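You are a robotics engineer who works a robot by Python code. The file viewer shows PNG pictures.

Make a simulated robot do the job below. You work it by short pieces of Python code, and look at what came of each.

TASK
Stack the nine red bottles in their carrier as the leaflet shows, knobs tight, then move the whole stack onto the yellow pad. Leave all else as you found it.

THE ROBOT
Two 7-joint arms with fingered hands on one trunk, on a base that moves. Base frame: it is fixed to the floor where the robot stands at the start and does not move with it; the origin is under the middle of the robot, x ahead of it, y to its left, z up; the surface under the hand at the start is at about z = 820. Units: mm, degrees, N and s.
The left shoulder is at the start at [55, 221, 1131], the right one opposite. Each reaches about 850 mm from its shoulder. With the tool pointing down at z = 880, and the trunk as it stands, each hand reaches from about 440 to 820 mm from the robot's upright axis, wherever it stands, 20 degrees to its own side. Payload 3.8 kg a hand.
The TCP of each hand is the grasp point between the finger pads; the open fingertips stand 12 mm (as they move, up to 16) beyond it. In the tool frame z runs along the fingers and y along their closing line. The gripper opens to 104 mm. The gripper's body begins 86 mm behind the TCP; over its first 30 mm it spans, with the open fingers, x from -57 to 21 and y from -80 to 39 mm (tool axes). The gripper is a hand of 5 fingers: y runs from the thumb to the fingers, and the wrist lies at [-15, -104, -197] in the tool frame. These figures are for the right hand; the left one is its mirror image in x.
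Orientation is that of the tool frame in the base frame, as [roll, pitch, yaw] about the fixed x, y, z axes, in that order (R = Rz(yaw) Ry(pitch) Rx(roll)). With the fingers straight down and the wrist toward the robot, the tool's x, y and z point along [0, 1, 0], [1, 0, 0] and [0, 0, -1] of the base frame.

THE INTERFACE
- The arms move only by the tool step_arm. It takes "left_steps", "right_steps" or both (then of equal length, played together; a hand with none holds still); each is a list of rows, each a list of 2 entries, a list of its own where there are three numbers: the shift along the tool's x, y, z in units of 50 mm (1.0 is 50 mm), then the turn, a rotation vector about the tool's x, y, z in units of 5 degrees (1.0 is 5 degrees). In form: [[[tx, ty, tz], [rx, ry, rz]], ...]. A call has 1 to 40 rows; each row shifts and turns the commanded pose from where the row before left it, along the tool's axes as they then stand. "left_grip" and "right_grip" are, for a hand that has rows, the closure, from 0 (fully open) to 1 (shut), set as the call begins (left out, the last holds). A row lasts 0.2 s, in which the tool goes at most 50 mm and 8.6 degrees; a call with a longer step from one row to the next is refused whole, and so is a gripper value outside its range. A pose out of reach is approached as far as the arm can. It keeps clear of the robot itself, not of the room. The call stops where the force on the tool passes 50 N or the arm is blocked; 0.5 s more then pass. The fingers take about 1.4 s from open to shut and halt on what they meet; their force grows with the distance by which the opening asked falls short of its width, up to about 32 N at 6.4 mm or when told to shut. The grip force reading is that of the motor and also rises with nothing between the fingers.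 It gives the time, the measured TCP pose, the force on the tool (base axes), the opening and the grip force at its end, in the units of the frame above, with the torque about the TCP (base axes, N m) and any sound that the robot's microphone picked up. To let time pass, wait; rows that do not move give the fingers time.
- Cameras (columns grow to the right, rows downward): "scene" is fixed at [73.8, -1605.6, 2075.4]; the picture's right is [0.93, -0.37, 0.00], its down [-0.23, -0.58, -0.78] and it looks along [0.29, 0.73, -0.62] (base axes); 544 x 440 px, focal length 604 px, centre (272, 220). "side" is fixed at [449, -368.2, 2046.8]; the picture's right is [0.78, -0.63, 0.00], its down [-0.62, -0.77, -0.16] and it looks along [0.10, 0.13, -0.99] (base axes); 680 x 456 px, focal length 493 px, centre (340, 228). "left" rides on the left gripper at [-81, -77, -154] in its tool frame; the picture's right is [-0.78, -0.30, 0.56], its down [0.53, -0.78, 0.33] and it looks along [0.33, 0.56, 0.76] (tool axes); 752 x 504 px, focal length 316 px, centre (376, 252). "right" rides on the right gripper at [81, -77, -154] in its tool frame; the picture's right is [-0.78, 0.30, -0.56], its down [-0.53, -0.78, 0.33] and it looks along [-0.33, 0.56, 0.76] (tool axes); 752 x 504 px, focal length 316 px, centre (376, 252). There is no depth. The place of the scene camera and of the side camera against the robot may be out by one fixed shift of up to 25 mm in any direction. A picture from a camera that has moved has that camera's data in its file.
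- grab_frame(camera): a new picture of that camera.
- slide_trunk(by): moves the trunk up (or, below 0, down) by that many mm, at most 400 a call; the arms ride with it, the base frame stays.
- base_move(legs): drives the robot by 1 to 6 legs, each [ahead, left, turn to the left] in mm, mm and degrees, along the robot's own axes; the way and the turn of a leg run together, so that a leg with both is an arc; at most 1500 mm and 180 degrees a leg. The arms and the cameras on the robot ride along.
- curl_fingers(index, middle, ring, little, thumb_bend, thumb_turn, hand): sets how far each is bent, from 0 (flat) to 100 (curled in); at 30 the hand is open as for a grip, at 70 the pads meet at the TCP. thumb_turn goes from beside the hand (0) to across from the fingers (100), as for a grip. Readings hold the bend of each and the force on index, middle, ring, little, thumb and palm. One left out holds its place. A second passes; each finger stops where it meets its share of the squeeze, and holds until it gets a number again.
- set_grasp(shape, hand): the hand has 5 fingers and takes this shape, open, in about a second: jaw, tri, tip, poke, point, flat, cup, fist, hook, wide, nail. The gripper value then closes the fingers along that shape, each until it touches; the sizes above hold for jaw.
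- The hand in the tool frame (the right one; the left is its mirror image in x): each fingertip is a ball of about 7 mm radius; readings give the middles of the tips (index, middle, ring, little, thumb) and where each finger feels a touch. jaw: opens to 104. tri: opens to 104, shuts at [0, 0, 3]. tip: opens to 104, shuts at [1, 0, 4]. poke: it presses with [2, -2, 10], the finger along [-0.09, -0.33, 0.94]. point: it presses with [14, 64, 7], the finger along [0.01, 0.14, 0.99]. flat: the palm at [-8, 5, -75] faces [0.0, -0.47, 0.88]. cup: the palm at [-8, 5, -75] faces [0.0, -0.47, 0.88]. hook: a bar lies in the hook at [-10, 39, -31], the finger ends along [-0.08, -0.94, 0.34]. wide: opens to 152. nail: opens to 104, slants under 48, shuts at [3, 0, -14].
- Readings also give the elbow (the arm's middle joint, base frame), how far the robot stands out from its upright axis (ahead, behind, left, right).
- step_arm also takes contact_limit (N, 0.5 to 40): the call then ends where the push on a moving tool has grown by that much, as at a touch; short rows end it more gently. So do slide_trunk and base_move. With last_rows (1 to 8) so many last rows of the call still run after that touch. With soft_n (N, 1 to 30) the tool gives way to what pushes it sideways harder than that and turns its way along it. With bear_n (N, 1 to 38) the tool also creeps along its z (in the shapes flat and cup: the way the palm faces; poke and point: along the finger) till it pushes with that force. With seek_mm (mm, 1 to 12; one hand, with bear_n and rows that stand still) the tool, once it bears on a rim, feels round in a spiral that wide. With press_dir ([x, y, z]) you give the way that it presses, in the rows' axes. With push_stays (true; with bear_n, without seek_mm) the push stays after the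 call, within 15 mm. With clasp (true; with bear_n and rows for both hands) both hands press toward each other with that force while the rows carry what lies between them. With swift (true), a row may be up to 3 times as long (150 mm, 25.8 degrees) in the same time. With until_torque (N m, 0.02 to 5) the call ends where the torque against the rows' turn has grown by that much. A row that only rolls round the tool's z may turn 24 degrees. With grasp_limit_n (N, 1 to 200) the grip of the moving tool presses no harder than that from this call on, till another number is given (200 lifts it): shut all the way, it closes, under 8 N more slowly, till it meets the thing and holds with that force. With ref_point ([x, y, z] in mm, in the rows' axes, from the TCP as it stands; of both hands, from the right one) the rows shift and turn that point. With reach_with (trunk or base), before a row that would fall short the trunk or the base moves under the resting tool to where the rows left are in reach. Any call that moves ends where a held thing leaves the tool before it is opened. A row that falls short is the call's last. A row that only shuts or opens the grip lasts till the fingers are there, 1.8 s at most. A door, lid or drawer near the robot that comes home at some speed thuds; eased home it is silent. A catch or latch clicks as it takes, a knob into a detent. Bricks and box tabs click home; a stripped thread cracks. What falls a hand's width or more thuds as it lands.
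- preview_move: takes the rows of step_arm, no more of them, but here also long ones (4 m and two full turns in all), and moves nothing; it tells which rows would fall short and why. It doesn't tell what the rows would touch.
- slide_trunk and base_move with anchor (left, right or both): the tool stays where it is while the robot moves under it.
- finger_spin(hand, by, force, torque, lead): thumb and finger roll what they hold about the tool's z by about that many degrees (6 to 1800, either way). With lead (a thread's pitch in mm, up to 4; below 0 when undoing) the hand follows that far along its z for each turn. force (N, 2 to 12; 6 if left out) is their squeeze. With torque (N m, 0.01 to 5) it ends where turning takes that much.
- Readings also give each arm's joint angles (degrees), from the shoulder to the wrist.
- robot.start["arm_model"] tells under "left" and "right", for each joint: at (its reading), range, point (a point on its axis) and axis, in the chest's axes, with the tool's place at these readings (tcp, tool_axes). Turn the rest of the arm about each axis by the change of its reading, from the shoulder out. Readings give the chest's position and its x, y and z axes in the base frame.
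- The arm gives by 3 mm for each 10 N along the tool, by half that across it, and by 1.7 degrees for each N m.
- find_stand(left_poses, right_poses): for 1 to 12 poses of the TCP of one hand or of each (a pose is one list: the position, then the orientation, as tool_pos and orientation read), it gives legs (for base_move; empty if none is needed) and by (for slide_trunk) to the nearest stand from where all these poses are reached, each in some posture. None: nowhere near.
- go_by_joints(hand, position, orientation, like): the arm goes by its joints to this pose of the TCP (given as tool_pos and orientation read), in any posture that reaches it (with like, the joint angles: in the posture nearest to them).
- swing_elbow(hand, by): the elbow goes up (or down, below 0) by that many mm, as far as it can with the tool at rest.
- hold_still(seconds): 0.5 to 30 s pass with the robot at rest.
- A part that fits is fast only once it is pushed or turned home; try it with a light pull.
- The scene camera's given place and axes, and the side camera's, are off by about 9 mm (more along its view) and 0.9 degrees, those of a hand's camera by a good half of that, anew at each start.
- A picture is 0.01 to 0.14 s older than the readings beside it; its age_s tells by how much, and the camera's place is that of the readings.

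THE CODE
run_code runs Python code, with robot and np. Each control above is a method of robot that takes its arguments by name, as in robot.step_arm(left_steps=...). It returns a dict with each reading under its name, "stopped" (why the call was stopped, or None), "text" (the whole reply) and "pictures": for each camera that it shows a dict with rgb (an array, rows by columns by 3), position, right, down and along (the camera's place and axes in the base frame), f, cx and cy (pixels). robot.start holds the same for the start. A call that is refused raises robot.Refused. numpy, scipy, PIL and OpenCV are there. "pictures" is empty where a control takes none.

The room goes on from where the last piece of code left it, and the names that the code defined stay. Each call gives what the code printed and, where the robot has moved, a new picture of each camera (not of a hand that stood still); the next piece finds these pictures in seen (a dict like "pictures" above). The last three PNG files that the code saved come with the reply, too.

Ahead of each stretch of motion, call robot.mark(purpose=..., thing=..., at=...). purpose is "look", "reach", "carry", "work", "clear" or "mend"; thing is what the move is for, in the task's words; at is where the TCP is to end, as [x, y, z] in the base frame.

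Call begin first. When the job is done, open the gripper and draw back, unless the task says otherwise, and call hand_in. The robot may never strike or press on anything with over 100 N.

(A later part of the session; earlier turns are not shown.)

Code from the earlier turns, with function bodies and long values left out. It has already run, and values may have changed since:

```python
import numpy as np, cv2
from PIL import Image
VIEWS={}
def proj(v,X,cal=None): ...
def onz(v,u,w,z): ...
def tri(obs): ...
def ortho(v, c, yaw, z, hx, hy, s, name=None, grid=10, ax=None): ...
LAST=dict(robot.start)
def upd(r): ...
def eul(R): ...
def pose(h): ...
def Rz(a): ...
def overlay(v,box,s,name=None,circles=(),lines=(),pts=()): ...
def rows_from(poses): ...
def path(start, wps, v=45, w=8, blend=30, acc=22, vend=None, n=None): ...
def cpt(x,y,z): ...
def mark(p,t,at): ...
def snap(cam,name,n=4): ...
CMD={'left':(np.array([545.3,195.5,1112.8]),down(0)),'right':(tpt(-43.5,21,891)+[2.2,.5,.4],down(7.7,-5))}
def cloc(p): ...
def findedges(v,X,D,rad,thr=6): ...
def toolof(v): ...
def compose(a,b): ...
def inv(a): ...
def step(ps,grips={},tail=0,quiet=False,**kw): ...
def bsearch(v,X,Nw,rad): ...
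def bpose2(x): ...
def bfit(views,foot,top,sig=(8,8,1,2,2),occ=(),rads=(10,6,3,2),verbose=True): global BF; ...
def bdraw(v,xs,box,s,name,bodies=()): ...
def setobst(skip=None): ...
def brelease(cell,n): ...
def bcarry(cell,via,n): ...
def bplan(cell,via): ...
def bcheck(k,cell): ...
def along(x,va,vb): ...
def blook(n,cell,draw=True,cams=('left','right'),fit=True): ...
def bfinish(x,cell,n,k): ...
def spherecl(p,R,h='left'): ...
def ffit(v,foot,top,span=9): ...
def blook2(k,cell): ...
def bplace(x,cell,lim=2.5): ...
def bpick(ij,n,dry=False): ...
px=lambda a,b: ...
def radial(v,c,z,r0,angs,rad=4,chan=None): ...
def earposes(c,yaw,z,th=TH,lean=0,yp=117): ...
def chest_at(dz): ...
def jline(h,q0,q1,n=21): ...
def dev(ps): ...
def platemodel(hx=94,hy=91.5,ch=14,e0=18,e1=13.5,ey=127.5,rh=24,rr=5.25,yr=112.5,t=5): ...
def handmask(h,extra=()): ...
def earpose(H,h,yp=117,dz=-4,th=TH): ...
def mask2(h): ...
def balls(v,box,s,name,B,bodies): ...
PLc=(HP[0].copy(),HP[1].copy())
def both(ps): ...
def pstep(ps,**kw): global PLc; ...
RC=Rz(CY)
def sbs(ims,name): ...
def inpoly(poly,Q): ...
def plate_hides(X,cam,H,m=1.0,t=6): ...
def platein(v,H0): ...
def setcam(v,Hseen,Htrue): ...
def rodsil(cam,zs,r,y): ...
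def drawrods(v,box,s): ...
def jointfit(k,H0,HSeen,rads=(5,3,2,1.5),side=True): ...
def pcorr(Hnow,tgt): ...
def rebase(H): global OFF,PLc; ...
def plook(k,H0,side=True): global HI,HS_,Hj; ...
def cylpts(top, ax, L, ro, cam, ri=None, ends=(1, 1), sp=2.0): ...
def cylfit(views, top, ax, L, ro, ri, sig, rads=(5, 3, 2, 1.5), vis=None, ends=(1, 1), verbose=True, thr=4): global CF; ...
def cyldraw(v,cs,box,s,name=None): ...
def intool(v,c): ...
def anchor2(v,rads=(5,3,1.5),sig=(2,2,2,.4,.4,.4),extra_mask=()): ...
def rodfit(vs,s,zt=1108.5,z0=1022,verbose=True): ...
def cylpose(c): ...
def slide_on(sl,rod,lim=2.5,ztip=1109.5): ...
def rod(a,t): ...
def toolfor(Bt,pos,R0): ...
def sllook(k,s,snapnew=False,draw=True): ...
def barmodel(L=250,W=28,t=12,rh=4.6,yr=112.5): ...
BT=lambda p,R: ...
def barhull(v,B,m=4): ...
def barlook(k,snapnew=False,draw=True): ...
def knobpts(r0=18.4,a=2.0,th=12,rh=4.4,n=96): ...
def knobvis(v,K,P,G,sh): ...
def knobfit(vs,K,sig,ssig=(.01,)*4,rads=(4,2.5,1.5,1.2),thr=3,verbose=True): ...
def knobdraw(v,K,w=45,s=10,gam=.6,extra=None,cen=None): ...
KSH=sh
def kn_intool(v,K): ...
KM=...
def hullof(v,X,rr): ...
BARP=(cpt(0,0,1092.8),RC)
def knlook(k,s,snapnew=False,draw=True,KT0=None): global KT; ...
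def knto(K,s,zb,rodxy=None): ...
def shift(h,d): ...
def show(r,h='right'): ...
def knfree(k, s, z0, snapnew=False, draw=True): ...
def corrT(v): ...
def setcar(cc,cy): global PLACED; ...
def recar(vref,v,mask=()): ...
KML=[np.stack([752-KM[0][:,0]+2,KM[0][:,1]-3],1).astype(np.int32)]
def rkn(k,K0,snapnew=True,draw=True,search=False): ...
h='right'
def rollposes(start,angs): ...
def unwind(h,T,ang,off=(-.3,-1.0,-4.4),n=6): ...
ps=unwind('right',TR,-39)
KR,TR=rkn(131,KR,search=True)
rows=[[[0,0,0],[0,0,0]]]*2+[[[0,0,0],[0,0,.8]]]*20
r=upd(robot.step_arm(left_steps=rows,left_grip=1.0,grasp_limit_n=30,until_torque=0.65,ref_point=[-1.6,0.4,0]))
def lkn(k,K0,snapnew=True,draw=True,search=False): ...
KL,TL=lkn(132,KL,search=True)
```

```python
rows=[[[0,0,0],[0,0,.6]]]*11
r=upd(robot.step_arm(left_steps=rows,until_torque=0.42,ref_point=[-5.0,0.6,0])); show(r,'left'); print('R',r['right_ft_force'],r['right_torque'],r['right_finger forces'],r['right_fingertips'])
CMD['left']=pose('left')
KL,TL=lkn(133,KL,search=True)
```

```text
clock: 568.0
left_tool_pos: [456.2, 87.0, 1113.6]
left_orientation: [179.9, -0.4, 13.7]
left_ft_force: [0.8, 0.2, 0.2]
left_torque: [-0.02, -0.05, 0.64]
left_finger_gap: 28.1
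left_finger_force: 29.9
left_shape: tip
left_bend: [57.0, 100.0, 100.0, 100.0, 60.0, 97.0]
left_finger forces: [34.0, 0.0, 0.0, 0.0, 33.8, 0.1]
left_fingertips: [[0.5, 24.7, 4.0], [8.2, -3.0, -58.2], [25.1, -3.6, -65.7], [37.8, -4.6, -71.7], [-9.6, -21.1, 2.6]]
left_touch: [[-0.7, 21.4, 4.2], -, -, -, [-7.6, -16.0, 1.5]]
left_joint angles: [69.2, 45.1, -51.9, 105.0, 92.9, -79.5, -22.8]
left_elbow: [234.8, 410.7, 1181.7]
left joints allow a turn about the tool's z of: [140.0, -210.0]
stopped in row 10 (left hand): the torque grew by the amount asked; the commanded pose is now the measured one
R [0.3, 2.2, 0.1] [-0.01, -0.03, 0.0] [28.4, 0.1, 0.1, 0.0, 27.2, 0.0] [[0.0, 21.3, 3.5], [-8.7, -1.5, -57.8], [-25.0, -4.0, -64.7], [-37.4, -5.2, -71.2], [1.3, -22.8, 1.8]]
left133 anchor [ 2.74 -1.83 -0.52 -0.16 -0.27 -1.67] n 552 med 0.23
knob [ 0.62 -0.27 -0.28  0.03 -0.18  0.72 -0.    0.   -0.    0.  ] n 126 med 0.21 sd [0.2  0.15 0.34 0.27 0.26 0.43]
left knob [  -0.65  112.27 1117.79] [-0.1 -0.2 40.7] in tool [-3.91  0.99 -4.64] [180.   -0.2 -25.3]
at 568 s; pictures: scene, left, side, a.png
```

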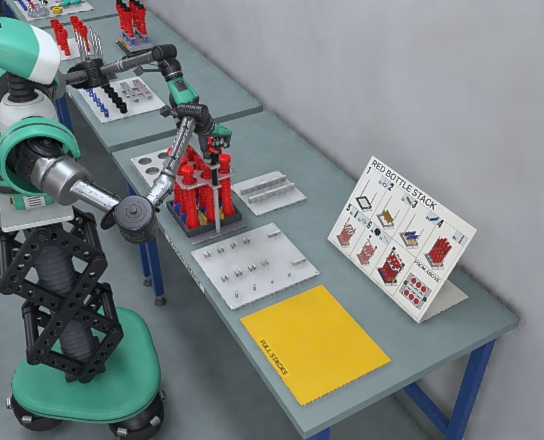

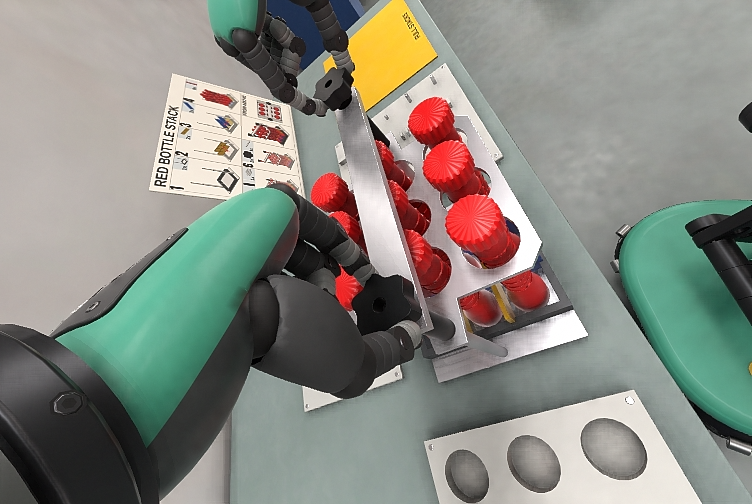

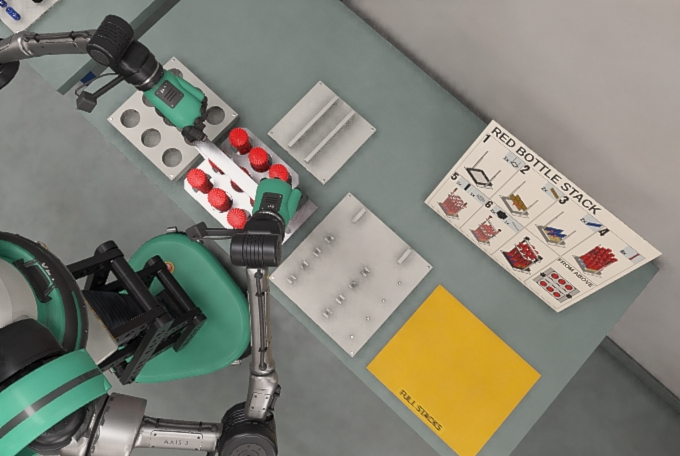

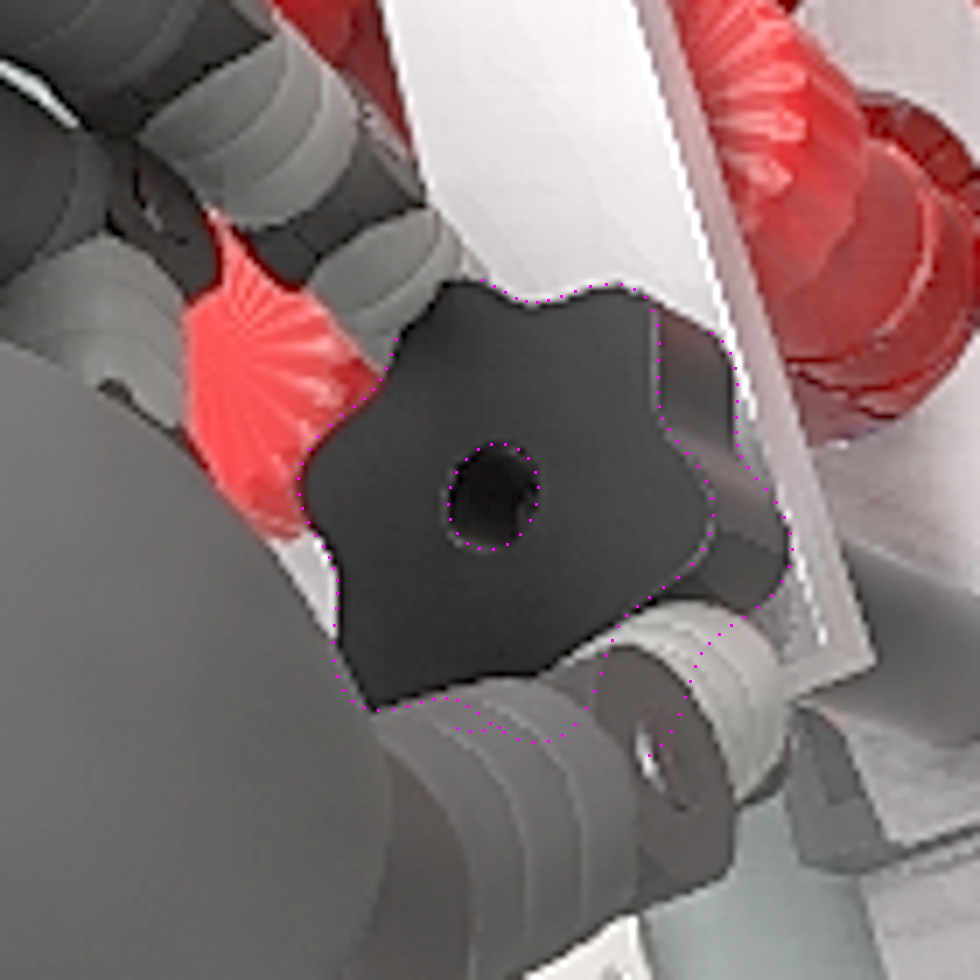

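```python
rows=[[[0,0,0],[0,0,.5]]]*9
t0=LAST['clock']
r=upd(robot.step_arm(left_steps=rows,until_torque=0.75,ref_point=[-4.5,0.8,0])); show(r,'left'); print('R',r['right_ft_force'],r['right_torque'],r['right_finger forces'],r['right_fingertips'])
CMD['left']=pose('left')
KL,TL=lkn(134,KL,search=True)
```

```text
clock: 571.9
left_tool_pos: [459.5, 85.6, 1112.0]
left_orientation: [179.6, -0.9, -7.5]
left_ft_force: [5.3, -0.7, 0.1]
left_torque: [-0.06, -0.07, 1.17]
left_finger_gap: 28.0
left_finger_force: 30.5
left_shape: tip
left_bend: [56.0, 100.0, 100.0, 100.0, 61.0, 94.0]
left_finger forces: [44.6, 0.0, 0.0, 0.0, 40.5, 0.1]
left_fingertips: [[0.5, 24.7, 4.0], [8.2, -3.0, -58.2], [25.1, -3.6, -65.7], [37.8, -4.6, -71.7], [-14.7, -18.6, 2.0]]
left_touch: [[-0.8, 22.8, 4.1], -, -, -, [-12.5, -15.6, 2.3]]
left_joint angles: [70.5, 38.9, -51.3, 94.7, 101.0, -88.7, -45.7]
left_elbow: [255.3, 387.8, 1179.8]
left joints allow a turn about the tool's z of: [120.0, -230.0]
R [-0.9, 3.0, -0.2] [0.06, -0.02, -0.08] [28.1, 0.0, 0.0, 0.0, 27.0, 0.0] [[0.0, 21.3, 3.5], [-8.7, -1.5, -57.8], [-25.0, -4.0, -64.7], [-37.4, -5.2, -71.2], [1.3, -22.8, 1.8]]
left134 anchor [ 4.65 -0.99 -0.35 -0.3  -0.35 -2.  ] n 641 med 0.24
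knob [-0.01  0.36 -0.16 -0.08 -0.06  2.23 -0.    0.   -0.    0.  ] n 116 med 0.18 sd [0.15 0.2  0.34 0.27 0.27 0.42]
left knob [  -0.6   112.62 1117.63] [-0.1 -0.  32.2] in tool [-6.1   0.58 -5.01] [-179.5   -0.6  -37.7]
at 572 s; pictures: scene, left, side, a.png
```

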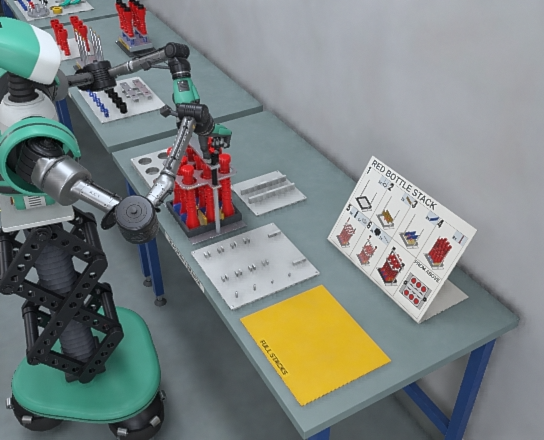

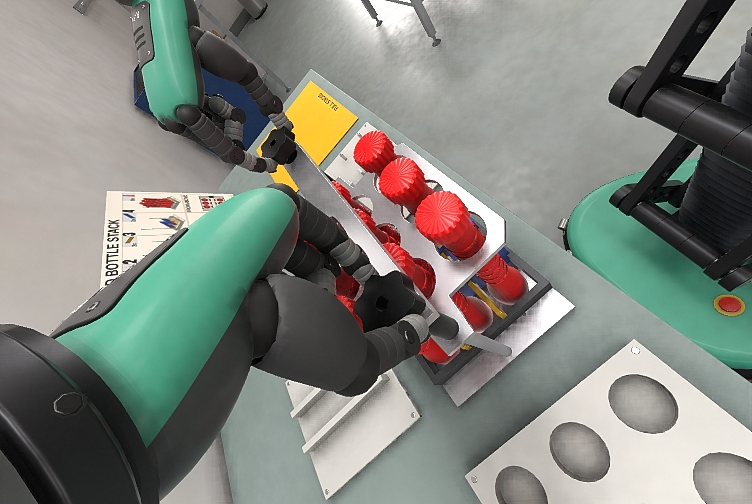

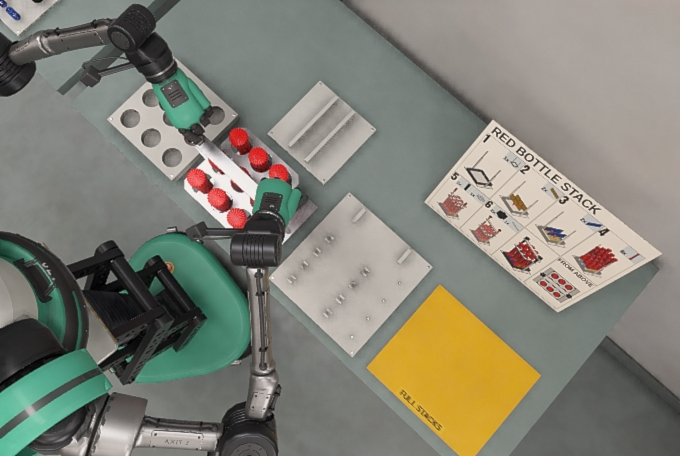

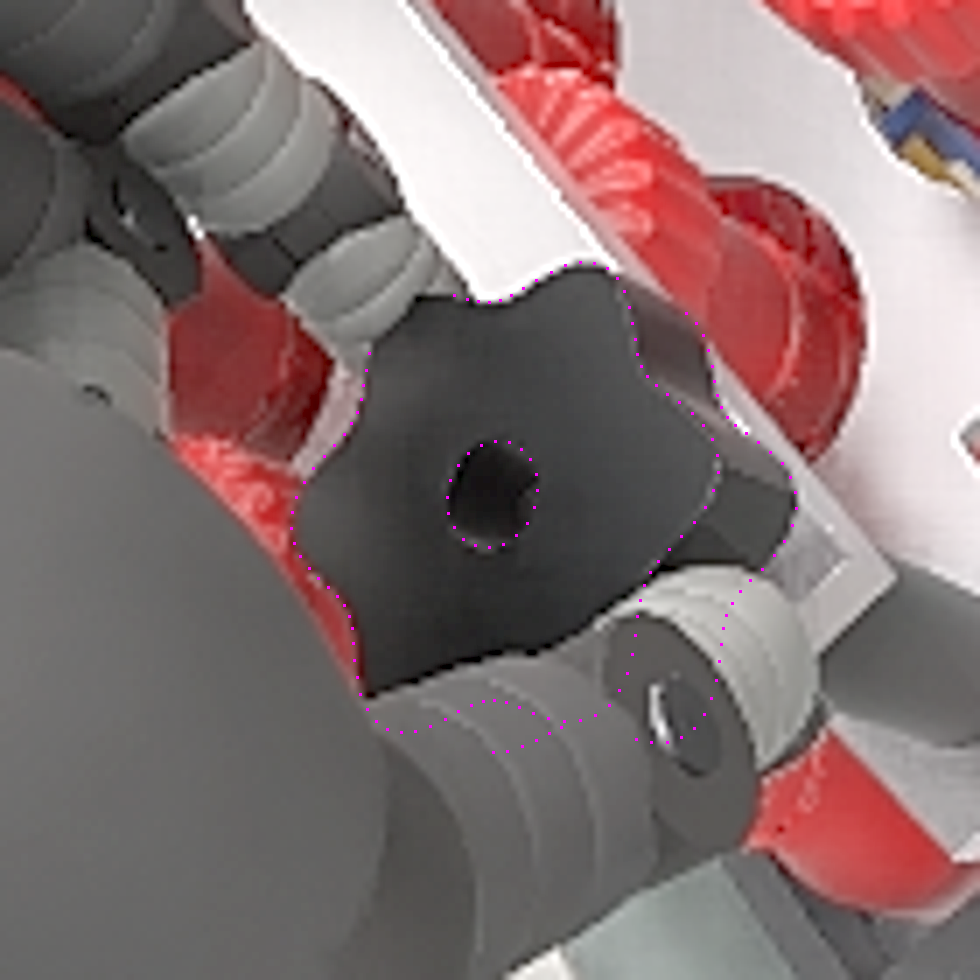

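```python
ps=unwind('left',TL,-31,off=(-1.0,0.3,-4.8),n=5)
r=step({'left':ps},{},tail=2,until_torque=1.4)
print(r['left_fingertips'],r.get('left_touch'),'R',r['right_ft_force'],r['right_torque'])
KL,TL=lkn(135,KL,search=True,draw=False); KR,TR=rkn(135,KR,draw=False)
snap('side','side135',6); snap('scene','scene135',6)
def padcorners(v):
    a=VIEWS[v]['rgb'].astype(int); m=((a[...,0]-a[...,2]>90)&(a[...,1]-a[...,2]>70)).astype(np.uint8)
    n,lab,st,_=cv2.connectedComponentsWithStats(m); k=1+st[1:,4].argmax(); ys,xs=np.where(lab==k)
    P=np.array([onz(v,x+.5,y+.5,825.5) for x,y in zip(xs[::1],ys[::1]) if m[max(y-1,0):y+2,max(x-1,0):x+2].min()==0])
    return cv2.minAreaRect(P[:,:2].astype(np.float32)),P
for v in('side135','scene135'):
    rc,P=padcorners(v); print(v,rc,cv2.boxPoints(rc).round(0).tolist())
ortho('side135',(560,-400),0,826,330,560,1.4,'a.png',grid=20)
```

```text
t 573.5 stopped: None
left [450.5, 87.1, 1111.2] [179.5, -0.4, 21.7] F [0.2, -2.0, -0.3] T [-0.09, -0.02, 0.54] gap 30.0 ff [28.8, 0.1, 0.1, 0.0, 26.5, 0.0] err [-3.7  0.6 -0.9] rows 5 q [ 69  48 -52 110  89 -77 -13]
[[-1.3, 25.0, 3.3], [8.2, -3.0, -58.2], [25.1, -3.6, -65.7], [37.8, -4.6, -71.7], [0.8, -19.3, 2.2]] [[-1.0, 22.4, 4.7], None, None, None, [2.0, -15.4, 2.1]] R [-0.1, 3.5, 0.4] [0.01, -0.02, -0.06]
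left135 anchor [ 1.78 -1.59 -1.11 -0.06  0.08 -1.67] n 544 med 0.19
knob [-0.4  -0.19  0.35  0.04 -0.08  2.39  0.   -0.    0.   -0.  ] n 123 med 0.17 sd [0.22 0.12 0.33 0.28 0.27 0.4 ]
left knob [  -1.02  112.5  1117.99] [-0.  -0.1 32.4] in tool [ 1.59  1.96 -4.6 ] [-179.5   -0.4   -8.9]
right135 anchor [ 1.24 -3.74 -1.97 -0.11  0.61 -1.65] n 498 med 0.27
knob [-0.09 -0.02  0.34 -0.05  0.21  0.76 -0.   -0.    0.    0.  ] n 134 med 0.15 sd [0.27 0.07 0.38 0.27 0.26 0.35]
right knob [  -1.6  -112.48 1118.31] [-0.   0.5 18.4] in tool [ 0.26 -1.15 -4.14] [179.8  -1.1 116.3]
side135 ((577.107421875, -653.6597290039062), (268.330078125, 318.384521484375), 7.720457077026367) [[423.0, -514.0], [466.0, -829.0], [731.0, -793.0], [689.0, -478.0]]
scene135 ((575.640625, -655.62255859375), (270.0824279785156, 320.1286315917969), 7.588982582092285) [[421.0, -515.0], [463.0, -832.0], [731.0, -796.0], [688.0, -479.0]]
at 574 s; pictures: scene, left, side, a.png
```

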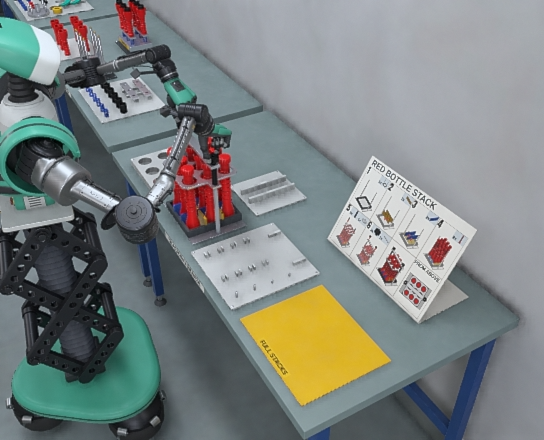

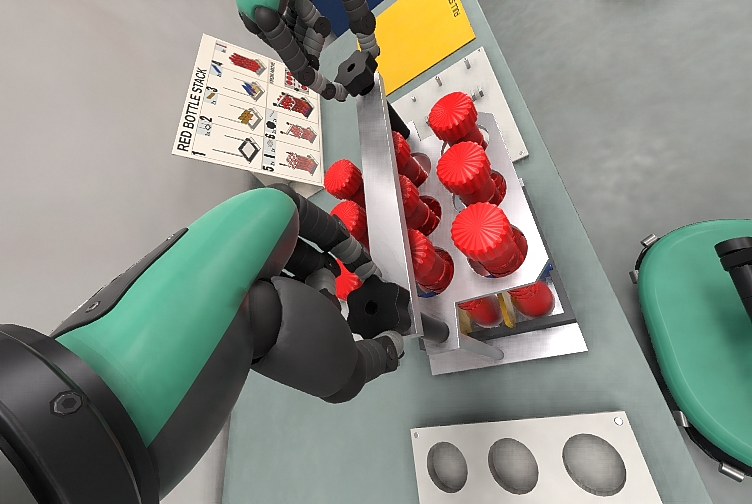

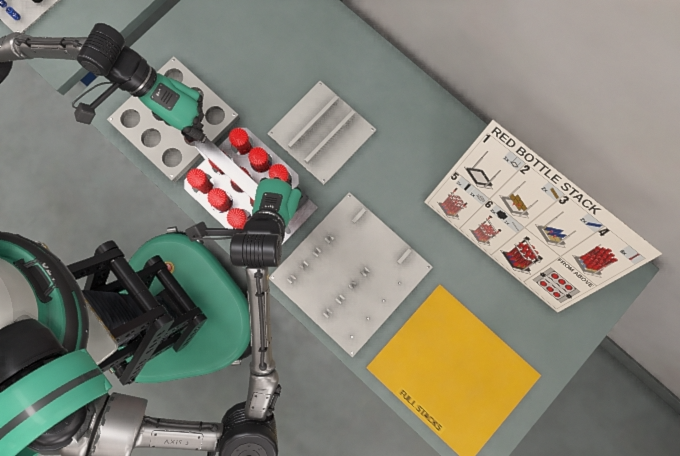

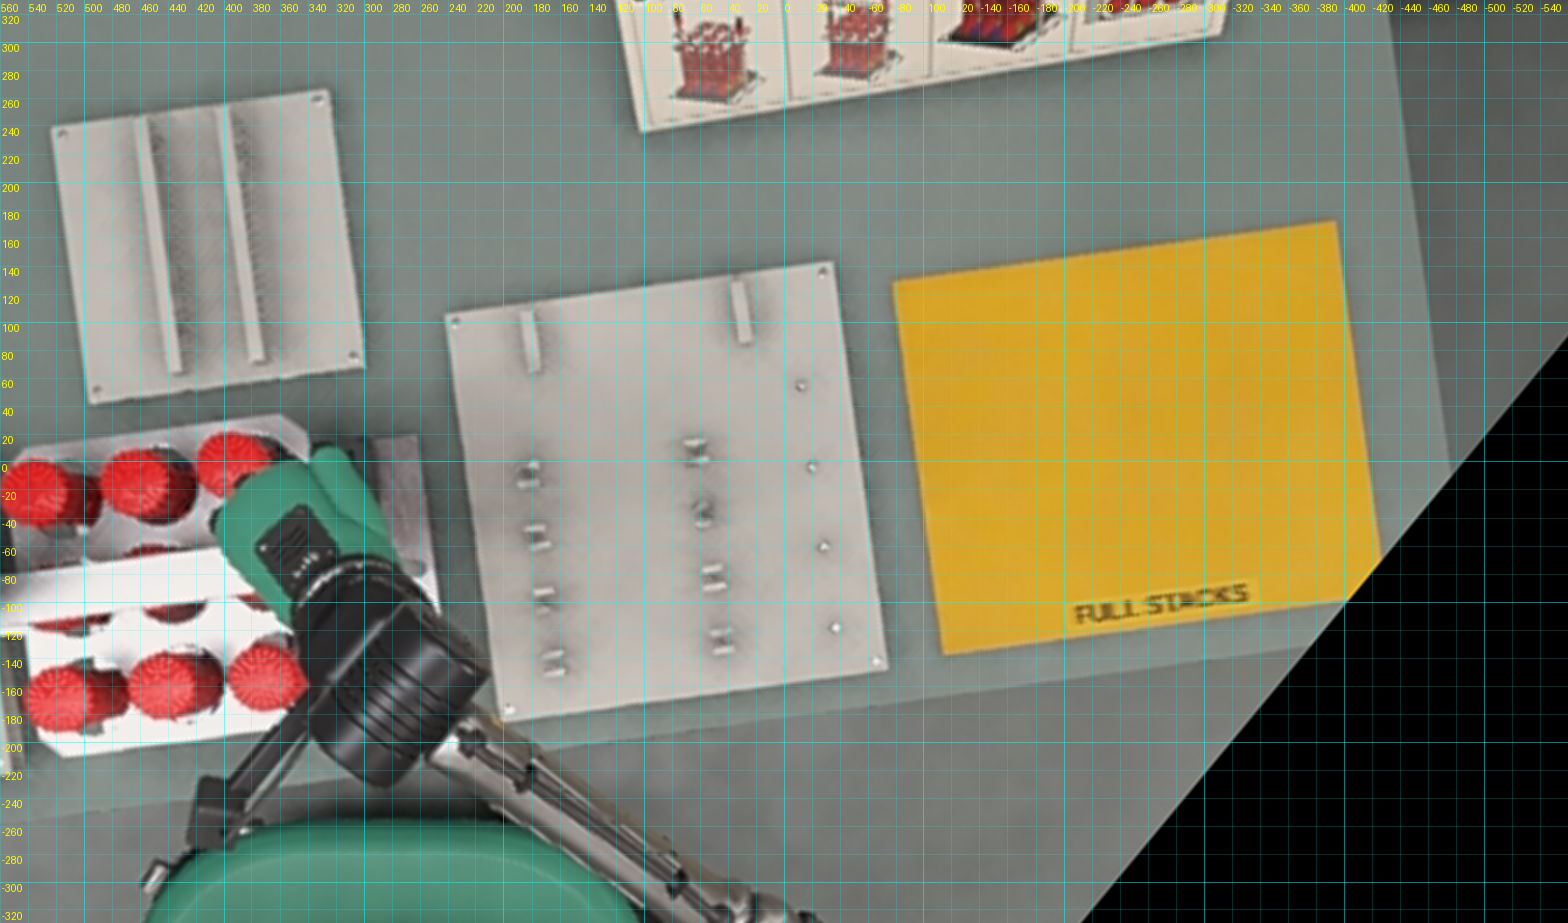

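```python
for uv in[(436,44),(378,22),(235,15),(252,18)]: print(uv,onz('left134',*uv,0).round(0))
print('r125',[onz('right125',*uv,0).round(0) for uv in[(520,486),(706,329)]])
ims=[ortho(v,(100,-700),0,0,800,1000,.45,grid=100) for v in('left134','side135')]
sbs(ims,'a.png')
print('leg',tri([('scene135',322,432),('scene135',322,432)]) if False else [onz('scene135',321,430,z).round(0) for z in(790,750,700)], 'corner',onz('scene135',305,433,824).round(0))
print(LAST['stands out'],LAST['trunk travel left (down, up)'],LAST['robot x, y, heading'])
Image.fromarray(VIEWS['left134']['rgb']).resize((1504,1008),Image.BICUBIC).save('b.png')
```

```text
(436, 44) [ -114. -1765.     0.]
(378, 22) [   -5. -2513.    -0.]
(235, 15) [ 1165. -6035.     0.]
(252, 18) [  931. -5227.     0.]
r125 [array([ -171., -1751.,     0.]), array([  693., -6894.,     0.])]
leg [array([ 489., -887.,  790.]), array([ 502., -865.,  750.]), array([ 519., -837.,  700.])] corner [ 441. -899.  824.]
[543.0, 316.0, 500.0, 516.0] [-327.0, 130.0] [3.6, 3.4, -0.3]
at 574 s; pictures: a.png, b.png
```

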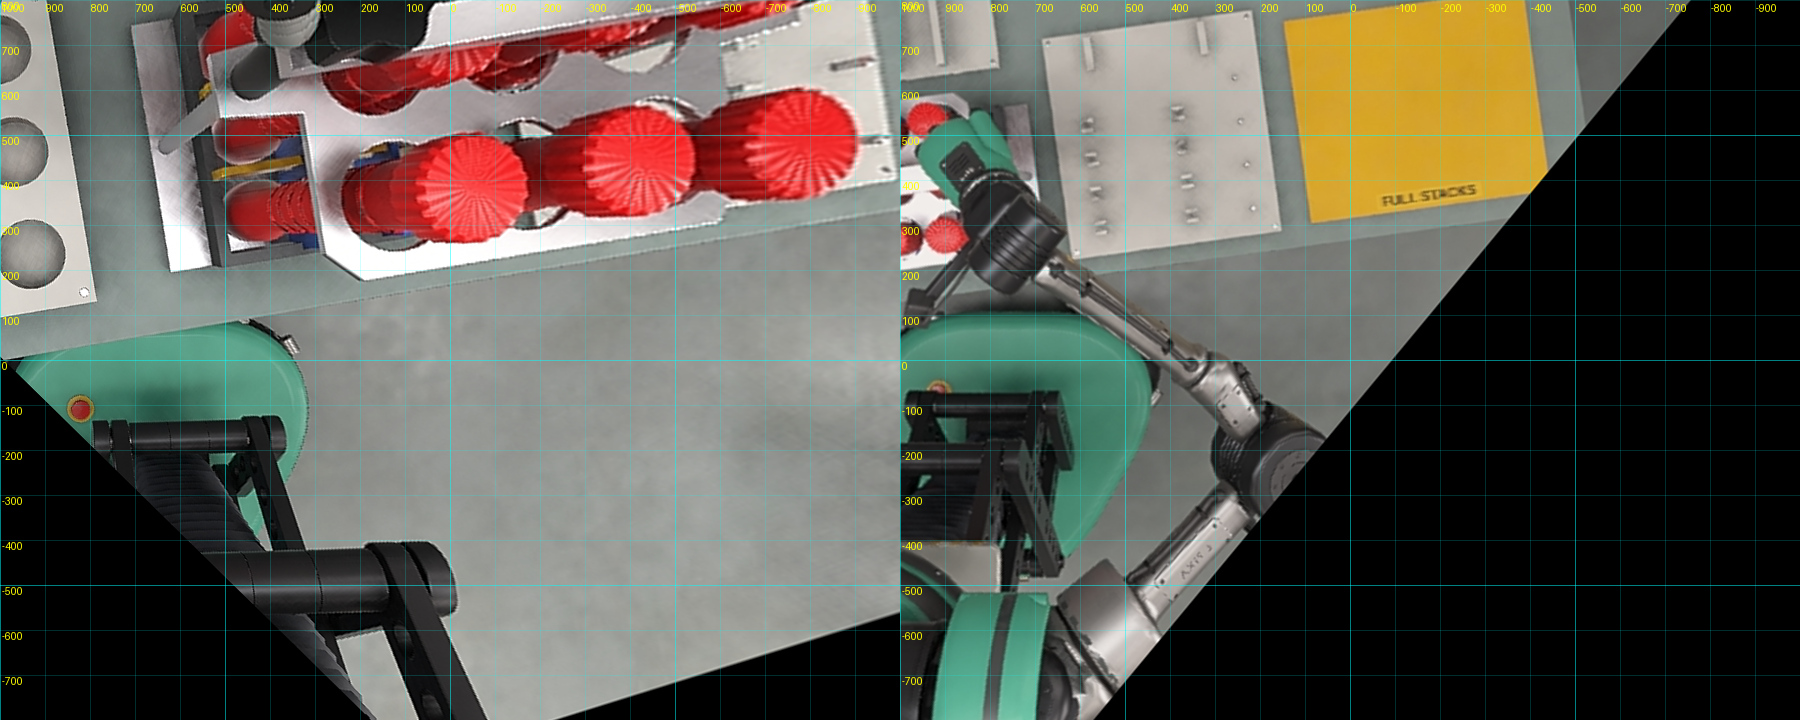

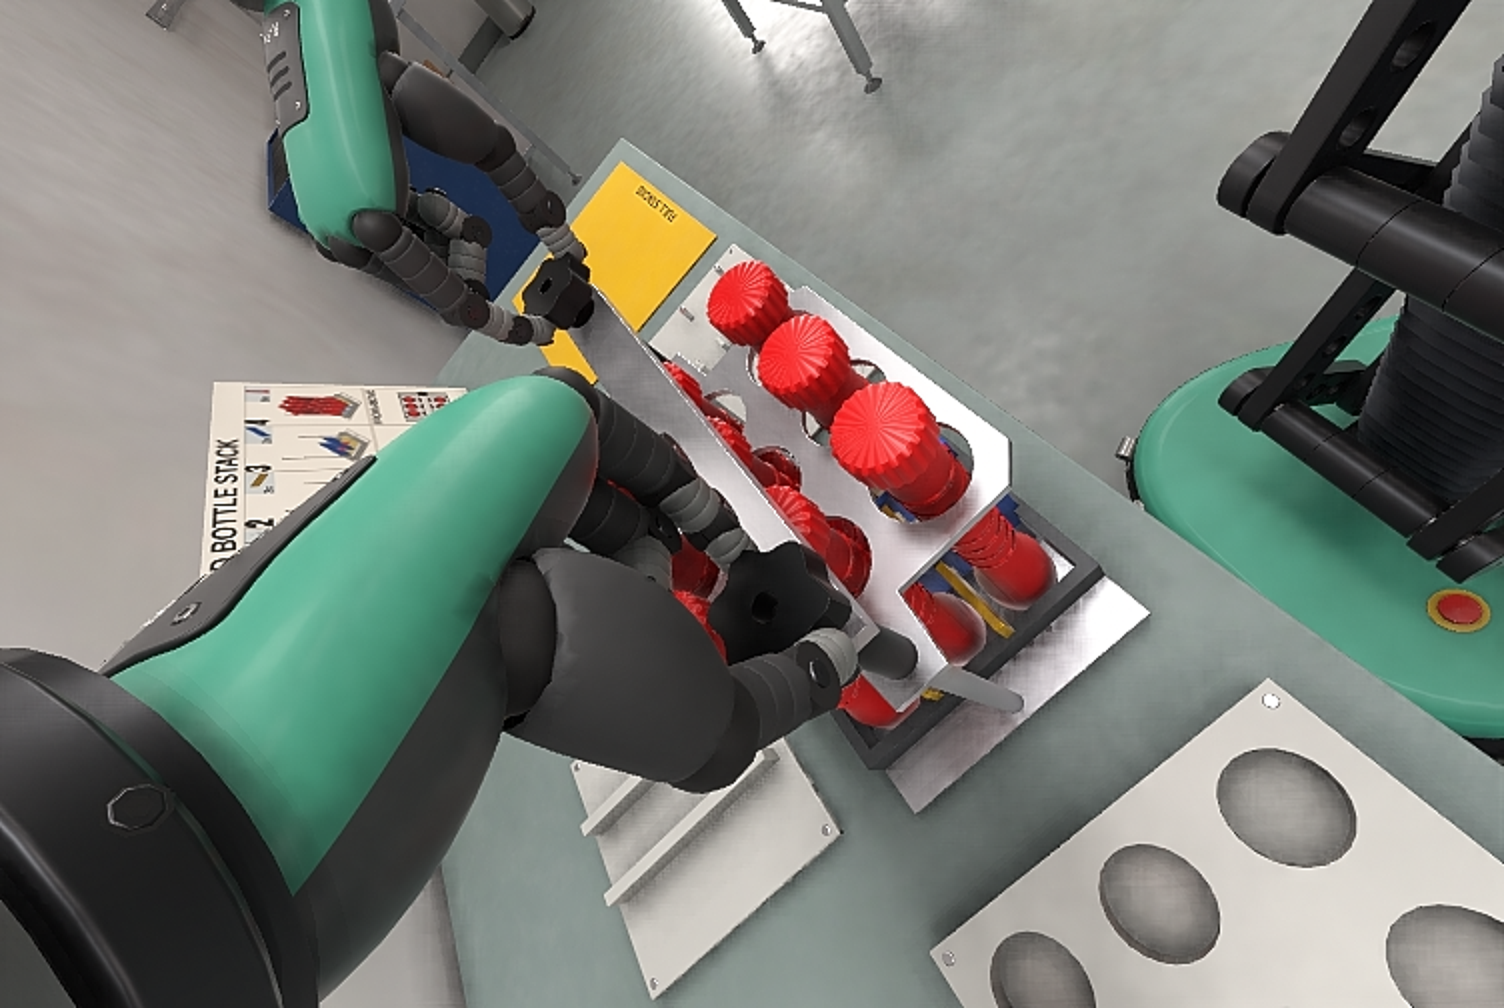

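```python
recar_N=compose(inv(corrT('left135')),(cpt(0,0,1000),RC)); print(recar_N[0],eul(recar_N[1]))
H0=((CMD['left'][0]+CMD['right'][0])/2,np.eye(3)); rebase(H0)
full=path(PLc,[PLc[0]+[0,0,25],PLc[0]+[20,3,68]],10,8,10,4)
b=both(full); print(robot.preview_move(left_steps=rows_from(b['left']),right_steps=rows_from(b['right']))['text'][:200])
mark('carry','stack',[576+17,-655-112,1113])
ps=path(PLc,[PLc[0]+[0,0,15]],3,8,10,1.5)
r=pstep(ps,tail=3)
print(r['left_mean force'],r['right_mean force'],r['left_fingertips'],r['right_fingertips'])
def intool_kn(h,k,T0):
    v=f'{h}{k}'; snap(h,v,4); VIEWS[v]['mask']=KM if h=='right' else KML
    K,_=knobfit([v],compose(toolof(v),T0),(2,2,3,2,2,4),rads=(6,4,2.5,1.5,1.2),verbose=False); T=kn_intool(v,K)
    print(h,'knob',K[0].round(1),np.round(eul(K[1]),1),'in tool',T[0].round(2),np.round(eul(T[1]),1)); return K,T
Ka,TL2=intool_kn('left',136,TL); Kb,TR2=intool_kn('right',136,TR)
sbs([knobdraw('left136',Ka,70,6),knobdraw('right136',Kb,70,6)],'a.png')
```

```text
[468.61 -25.67 998.89] [-0.04  0.09  7.53]
every row is in reach
left fingertips at the last pose, as now bent (base frame): [[479.0, 64.0, 1176.0], [478.0, 94.0, 1239.0], [492.0, 101.0, 1245.0], [503.0, 106.0, 1251.0], [465.0, 107.0, 1178.0]]
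t 576.6 stopped: None
left [452.7, 87.5, 1127.2] [179.7, -0.2, 21.2] F [1.5, -1.2, -9.2] T [-0.05, 0.01, 0.32] gap 29.7 ff [26.3, 0.1, 0.1, 0.0, 25.7, 0.0] err [-1.5  1.   0.1] rows 7 q [ 70  47 -52 109  90 -79 -13]
right [483.5, -138.7, 1129.2] [180.0, -0.4, 132.7] F [-1.6, 0.6, -10.2] T [-0.04, -0.02, -0.24] gap 25.2 ff [25.9, 0.0, 0.0, 0.1, 26.0, 0.1] err [-0.9 -3.1 -0.6] rows 7 q [ 66  51 -45 112  76 -81   8]
[1.0, -0.53, -9.31] [-0.89, 0.59, -9.72] [[0.5, 24.9, 4.3], [8.2, -3.0, -58.2], [25.1, -3.6, -65.7], [37.8, -4.6, -71.7], [0.8, -19.3, 2.2]] [[0.8, 21.1, 4.4], [-8.7, -1.5, -57.8], [-25.0, -4.0, -64.7], [-37.4, -5.2, -71.2], [1.3, -22.8, 1.8]]
left knob [ 454.1   85.8 1131.2] [-0.   1.4 30.1] in tool [ 1.93  1.1  -4.34] [-179.7   -1.6   -9. ]
right knob [ 481.9 -139.3 1132.9] [-0.3  2.1 16. ] in tool [ 0.7  -1.19 -3.45] [179.5  -2.1 116.9]
at 577 s; pictures: scene, right, left, side, a.png
```

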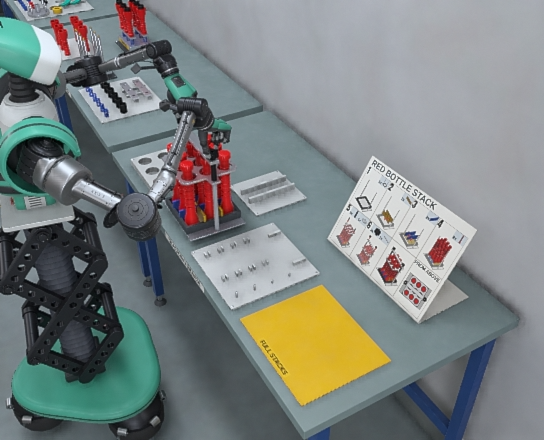

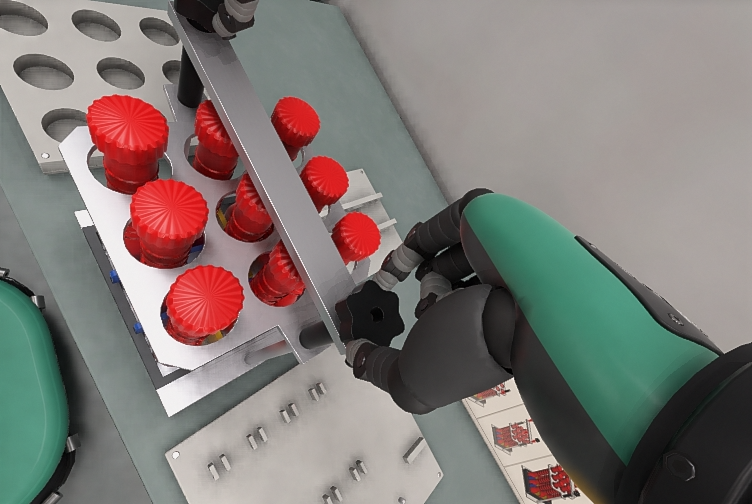

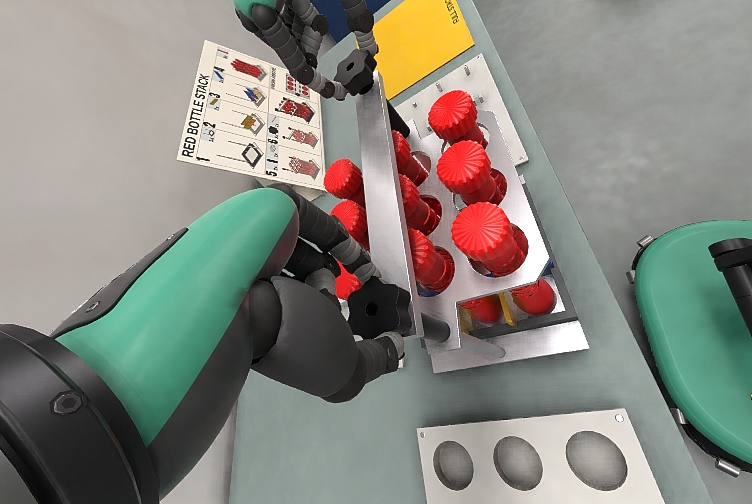

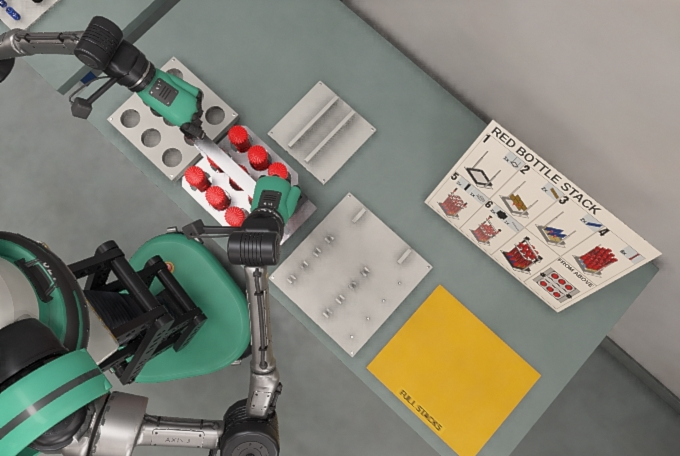

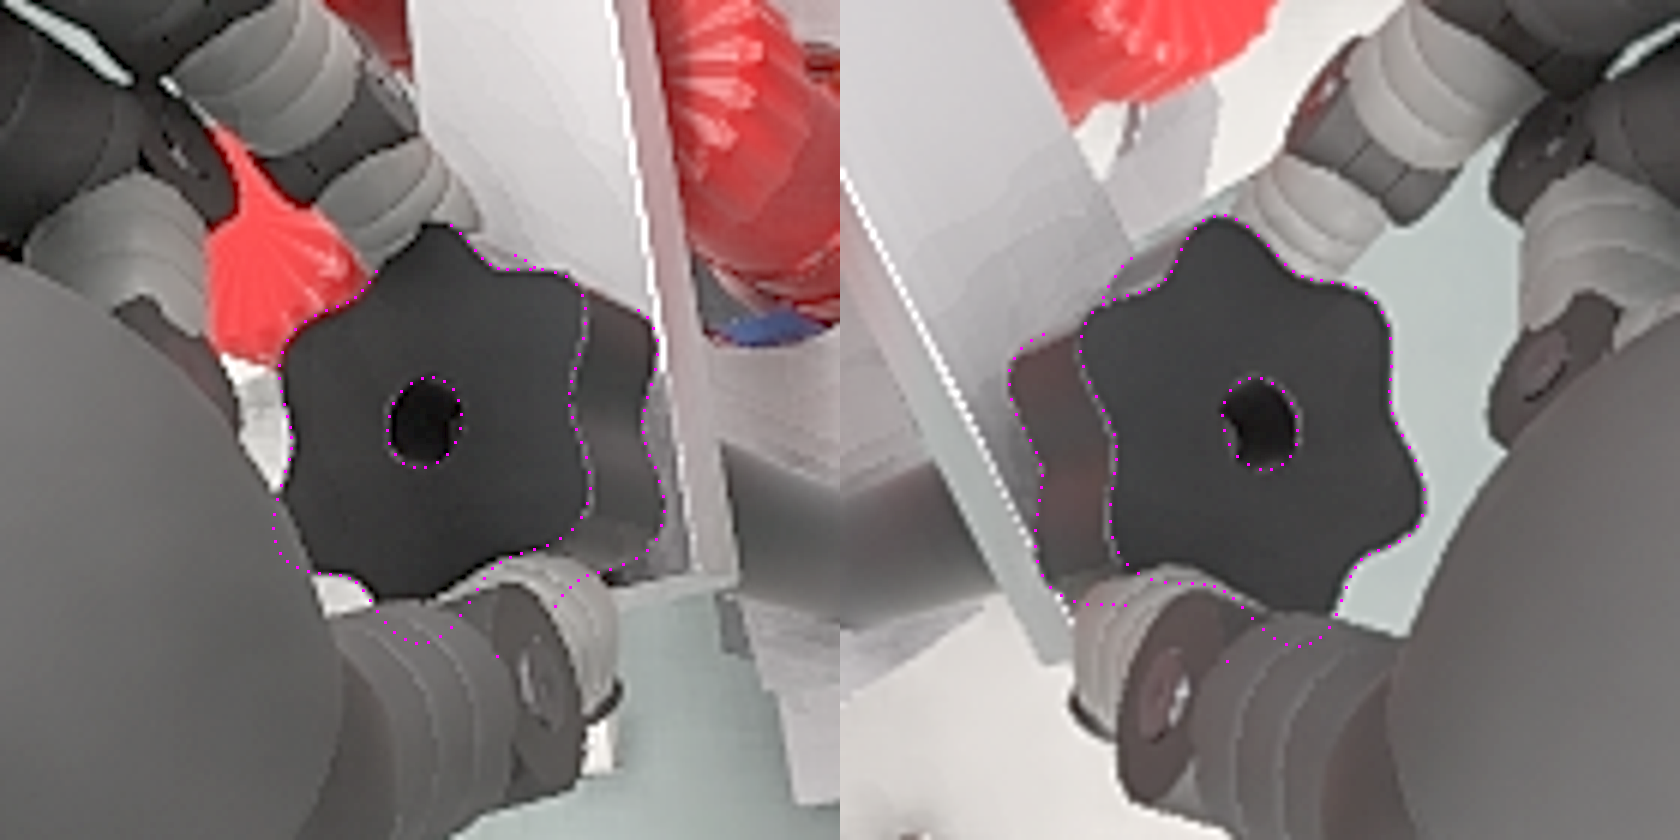

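```python
ps=path(PLc,[PLc[0]+[20,3,54]],10,8,10,4)
r=pstep(ps,tail=2)
print(r['left_mean force'],r['right_mean force'],r['left_fingertips'][0],r['left_fingertips'][4],r['right_fingertips'][0],r['right_fingertips'][4])
Ka,TL2=intool_kn('left',137,TL2); Kb,TR2=intool_kn('right',137,TR2)
snap('scene','scene137',4)
overlay('scene137',(150,110,350,330),5,'a.png')
print((Ka[0]+Kb[0])/2, np.degrees(np.arctan2(-(Ka[0]-Kb[0])[0],(Ka[0]-Kb[0])[1])))
```

```text
t 579.0 stopped: None
left [474.5, 88.0, 1182.0] [179.8, -0.2, 21.1] F [0.6, 1.7, -9.8] T [-0.06, -0.01, 0.29] gap 29.5 ff [25.6, 0.0, 0.1, 0.0, 26.9, 0.1] err [ 0.3 -1.5  0.9] rows 8 q [ 78  42 -50 100  93 -85 -14]
right [503.7, -137.4, 1183.1] [180.0, -0.4, 132.7] F [-0.1, -2.8, -10.3] T [-0.01, 0.0, -0.16] gap 25.2 ff [25.6, 0.1, 0.0, 0.0, 26.8, 0.0] err [-0.7 -4.8 -0.7] rows 8 q [ 74  45 -44 103  78 -87   7]
[0.21, 1.37, -9.3] [-0.07, -1.39, -9.53] [0.5, 24.9, 4.3] [0.6, -20.9, 3.8] [0.8, 21.1, 4.4] [1.3, -22.8, 1.8]
left knob [ 475.5   88.4 1185.5] [ 0.3  0.7 30.1] in tool [ 1.53  0.77 -4.18] [-179.3   -1.    -9.1]
right knob [ 501.7 -136.4 1186.4] [-0.8  2.3 15.8] in tool [ 0.58 -1.25 -3.48] [179.   -2.2 117.1]
[ 488.62  -23.99 1185.95] 6.657151548508349
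at 579 s; pictures: scene, right, left, side, a.png
```

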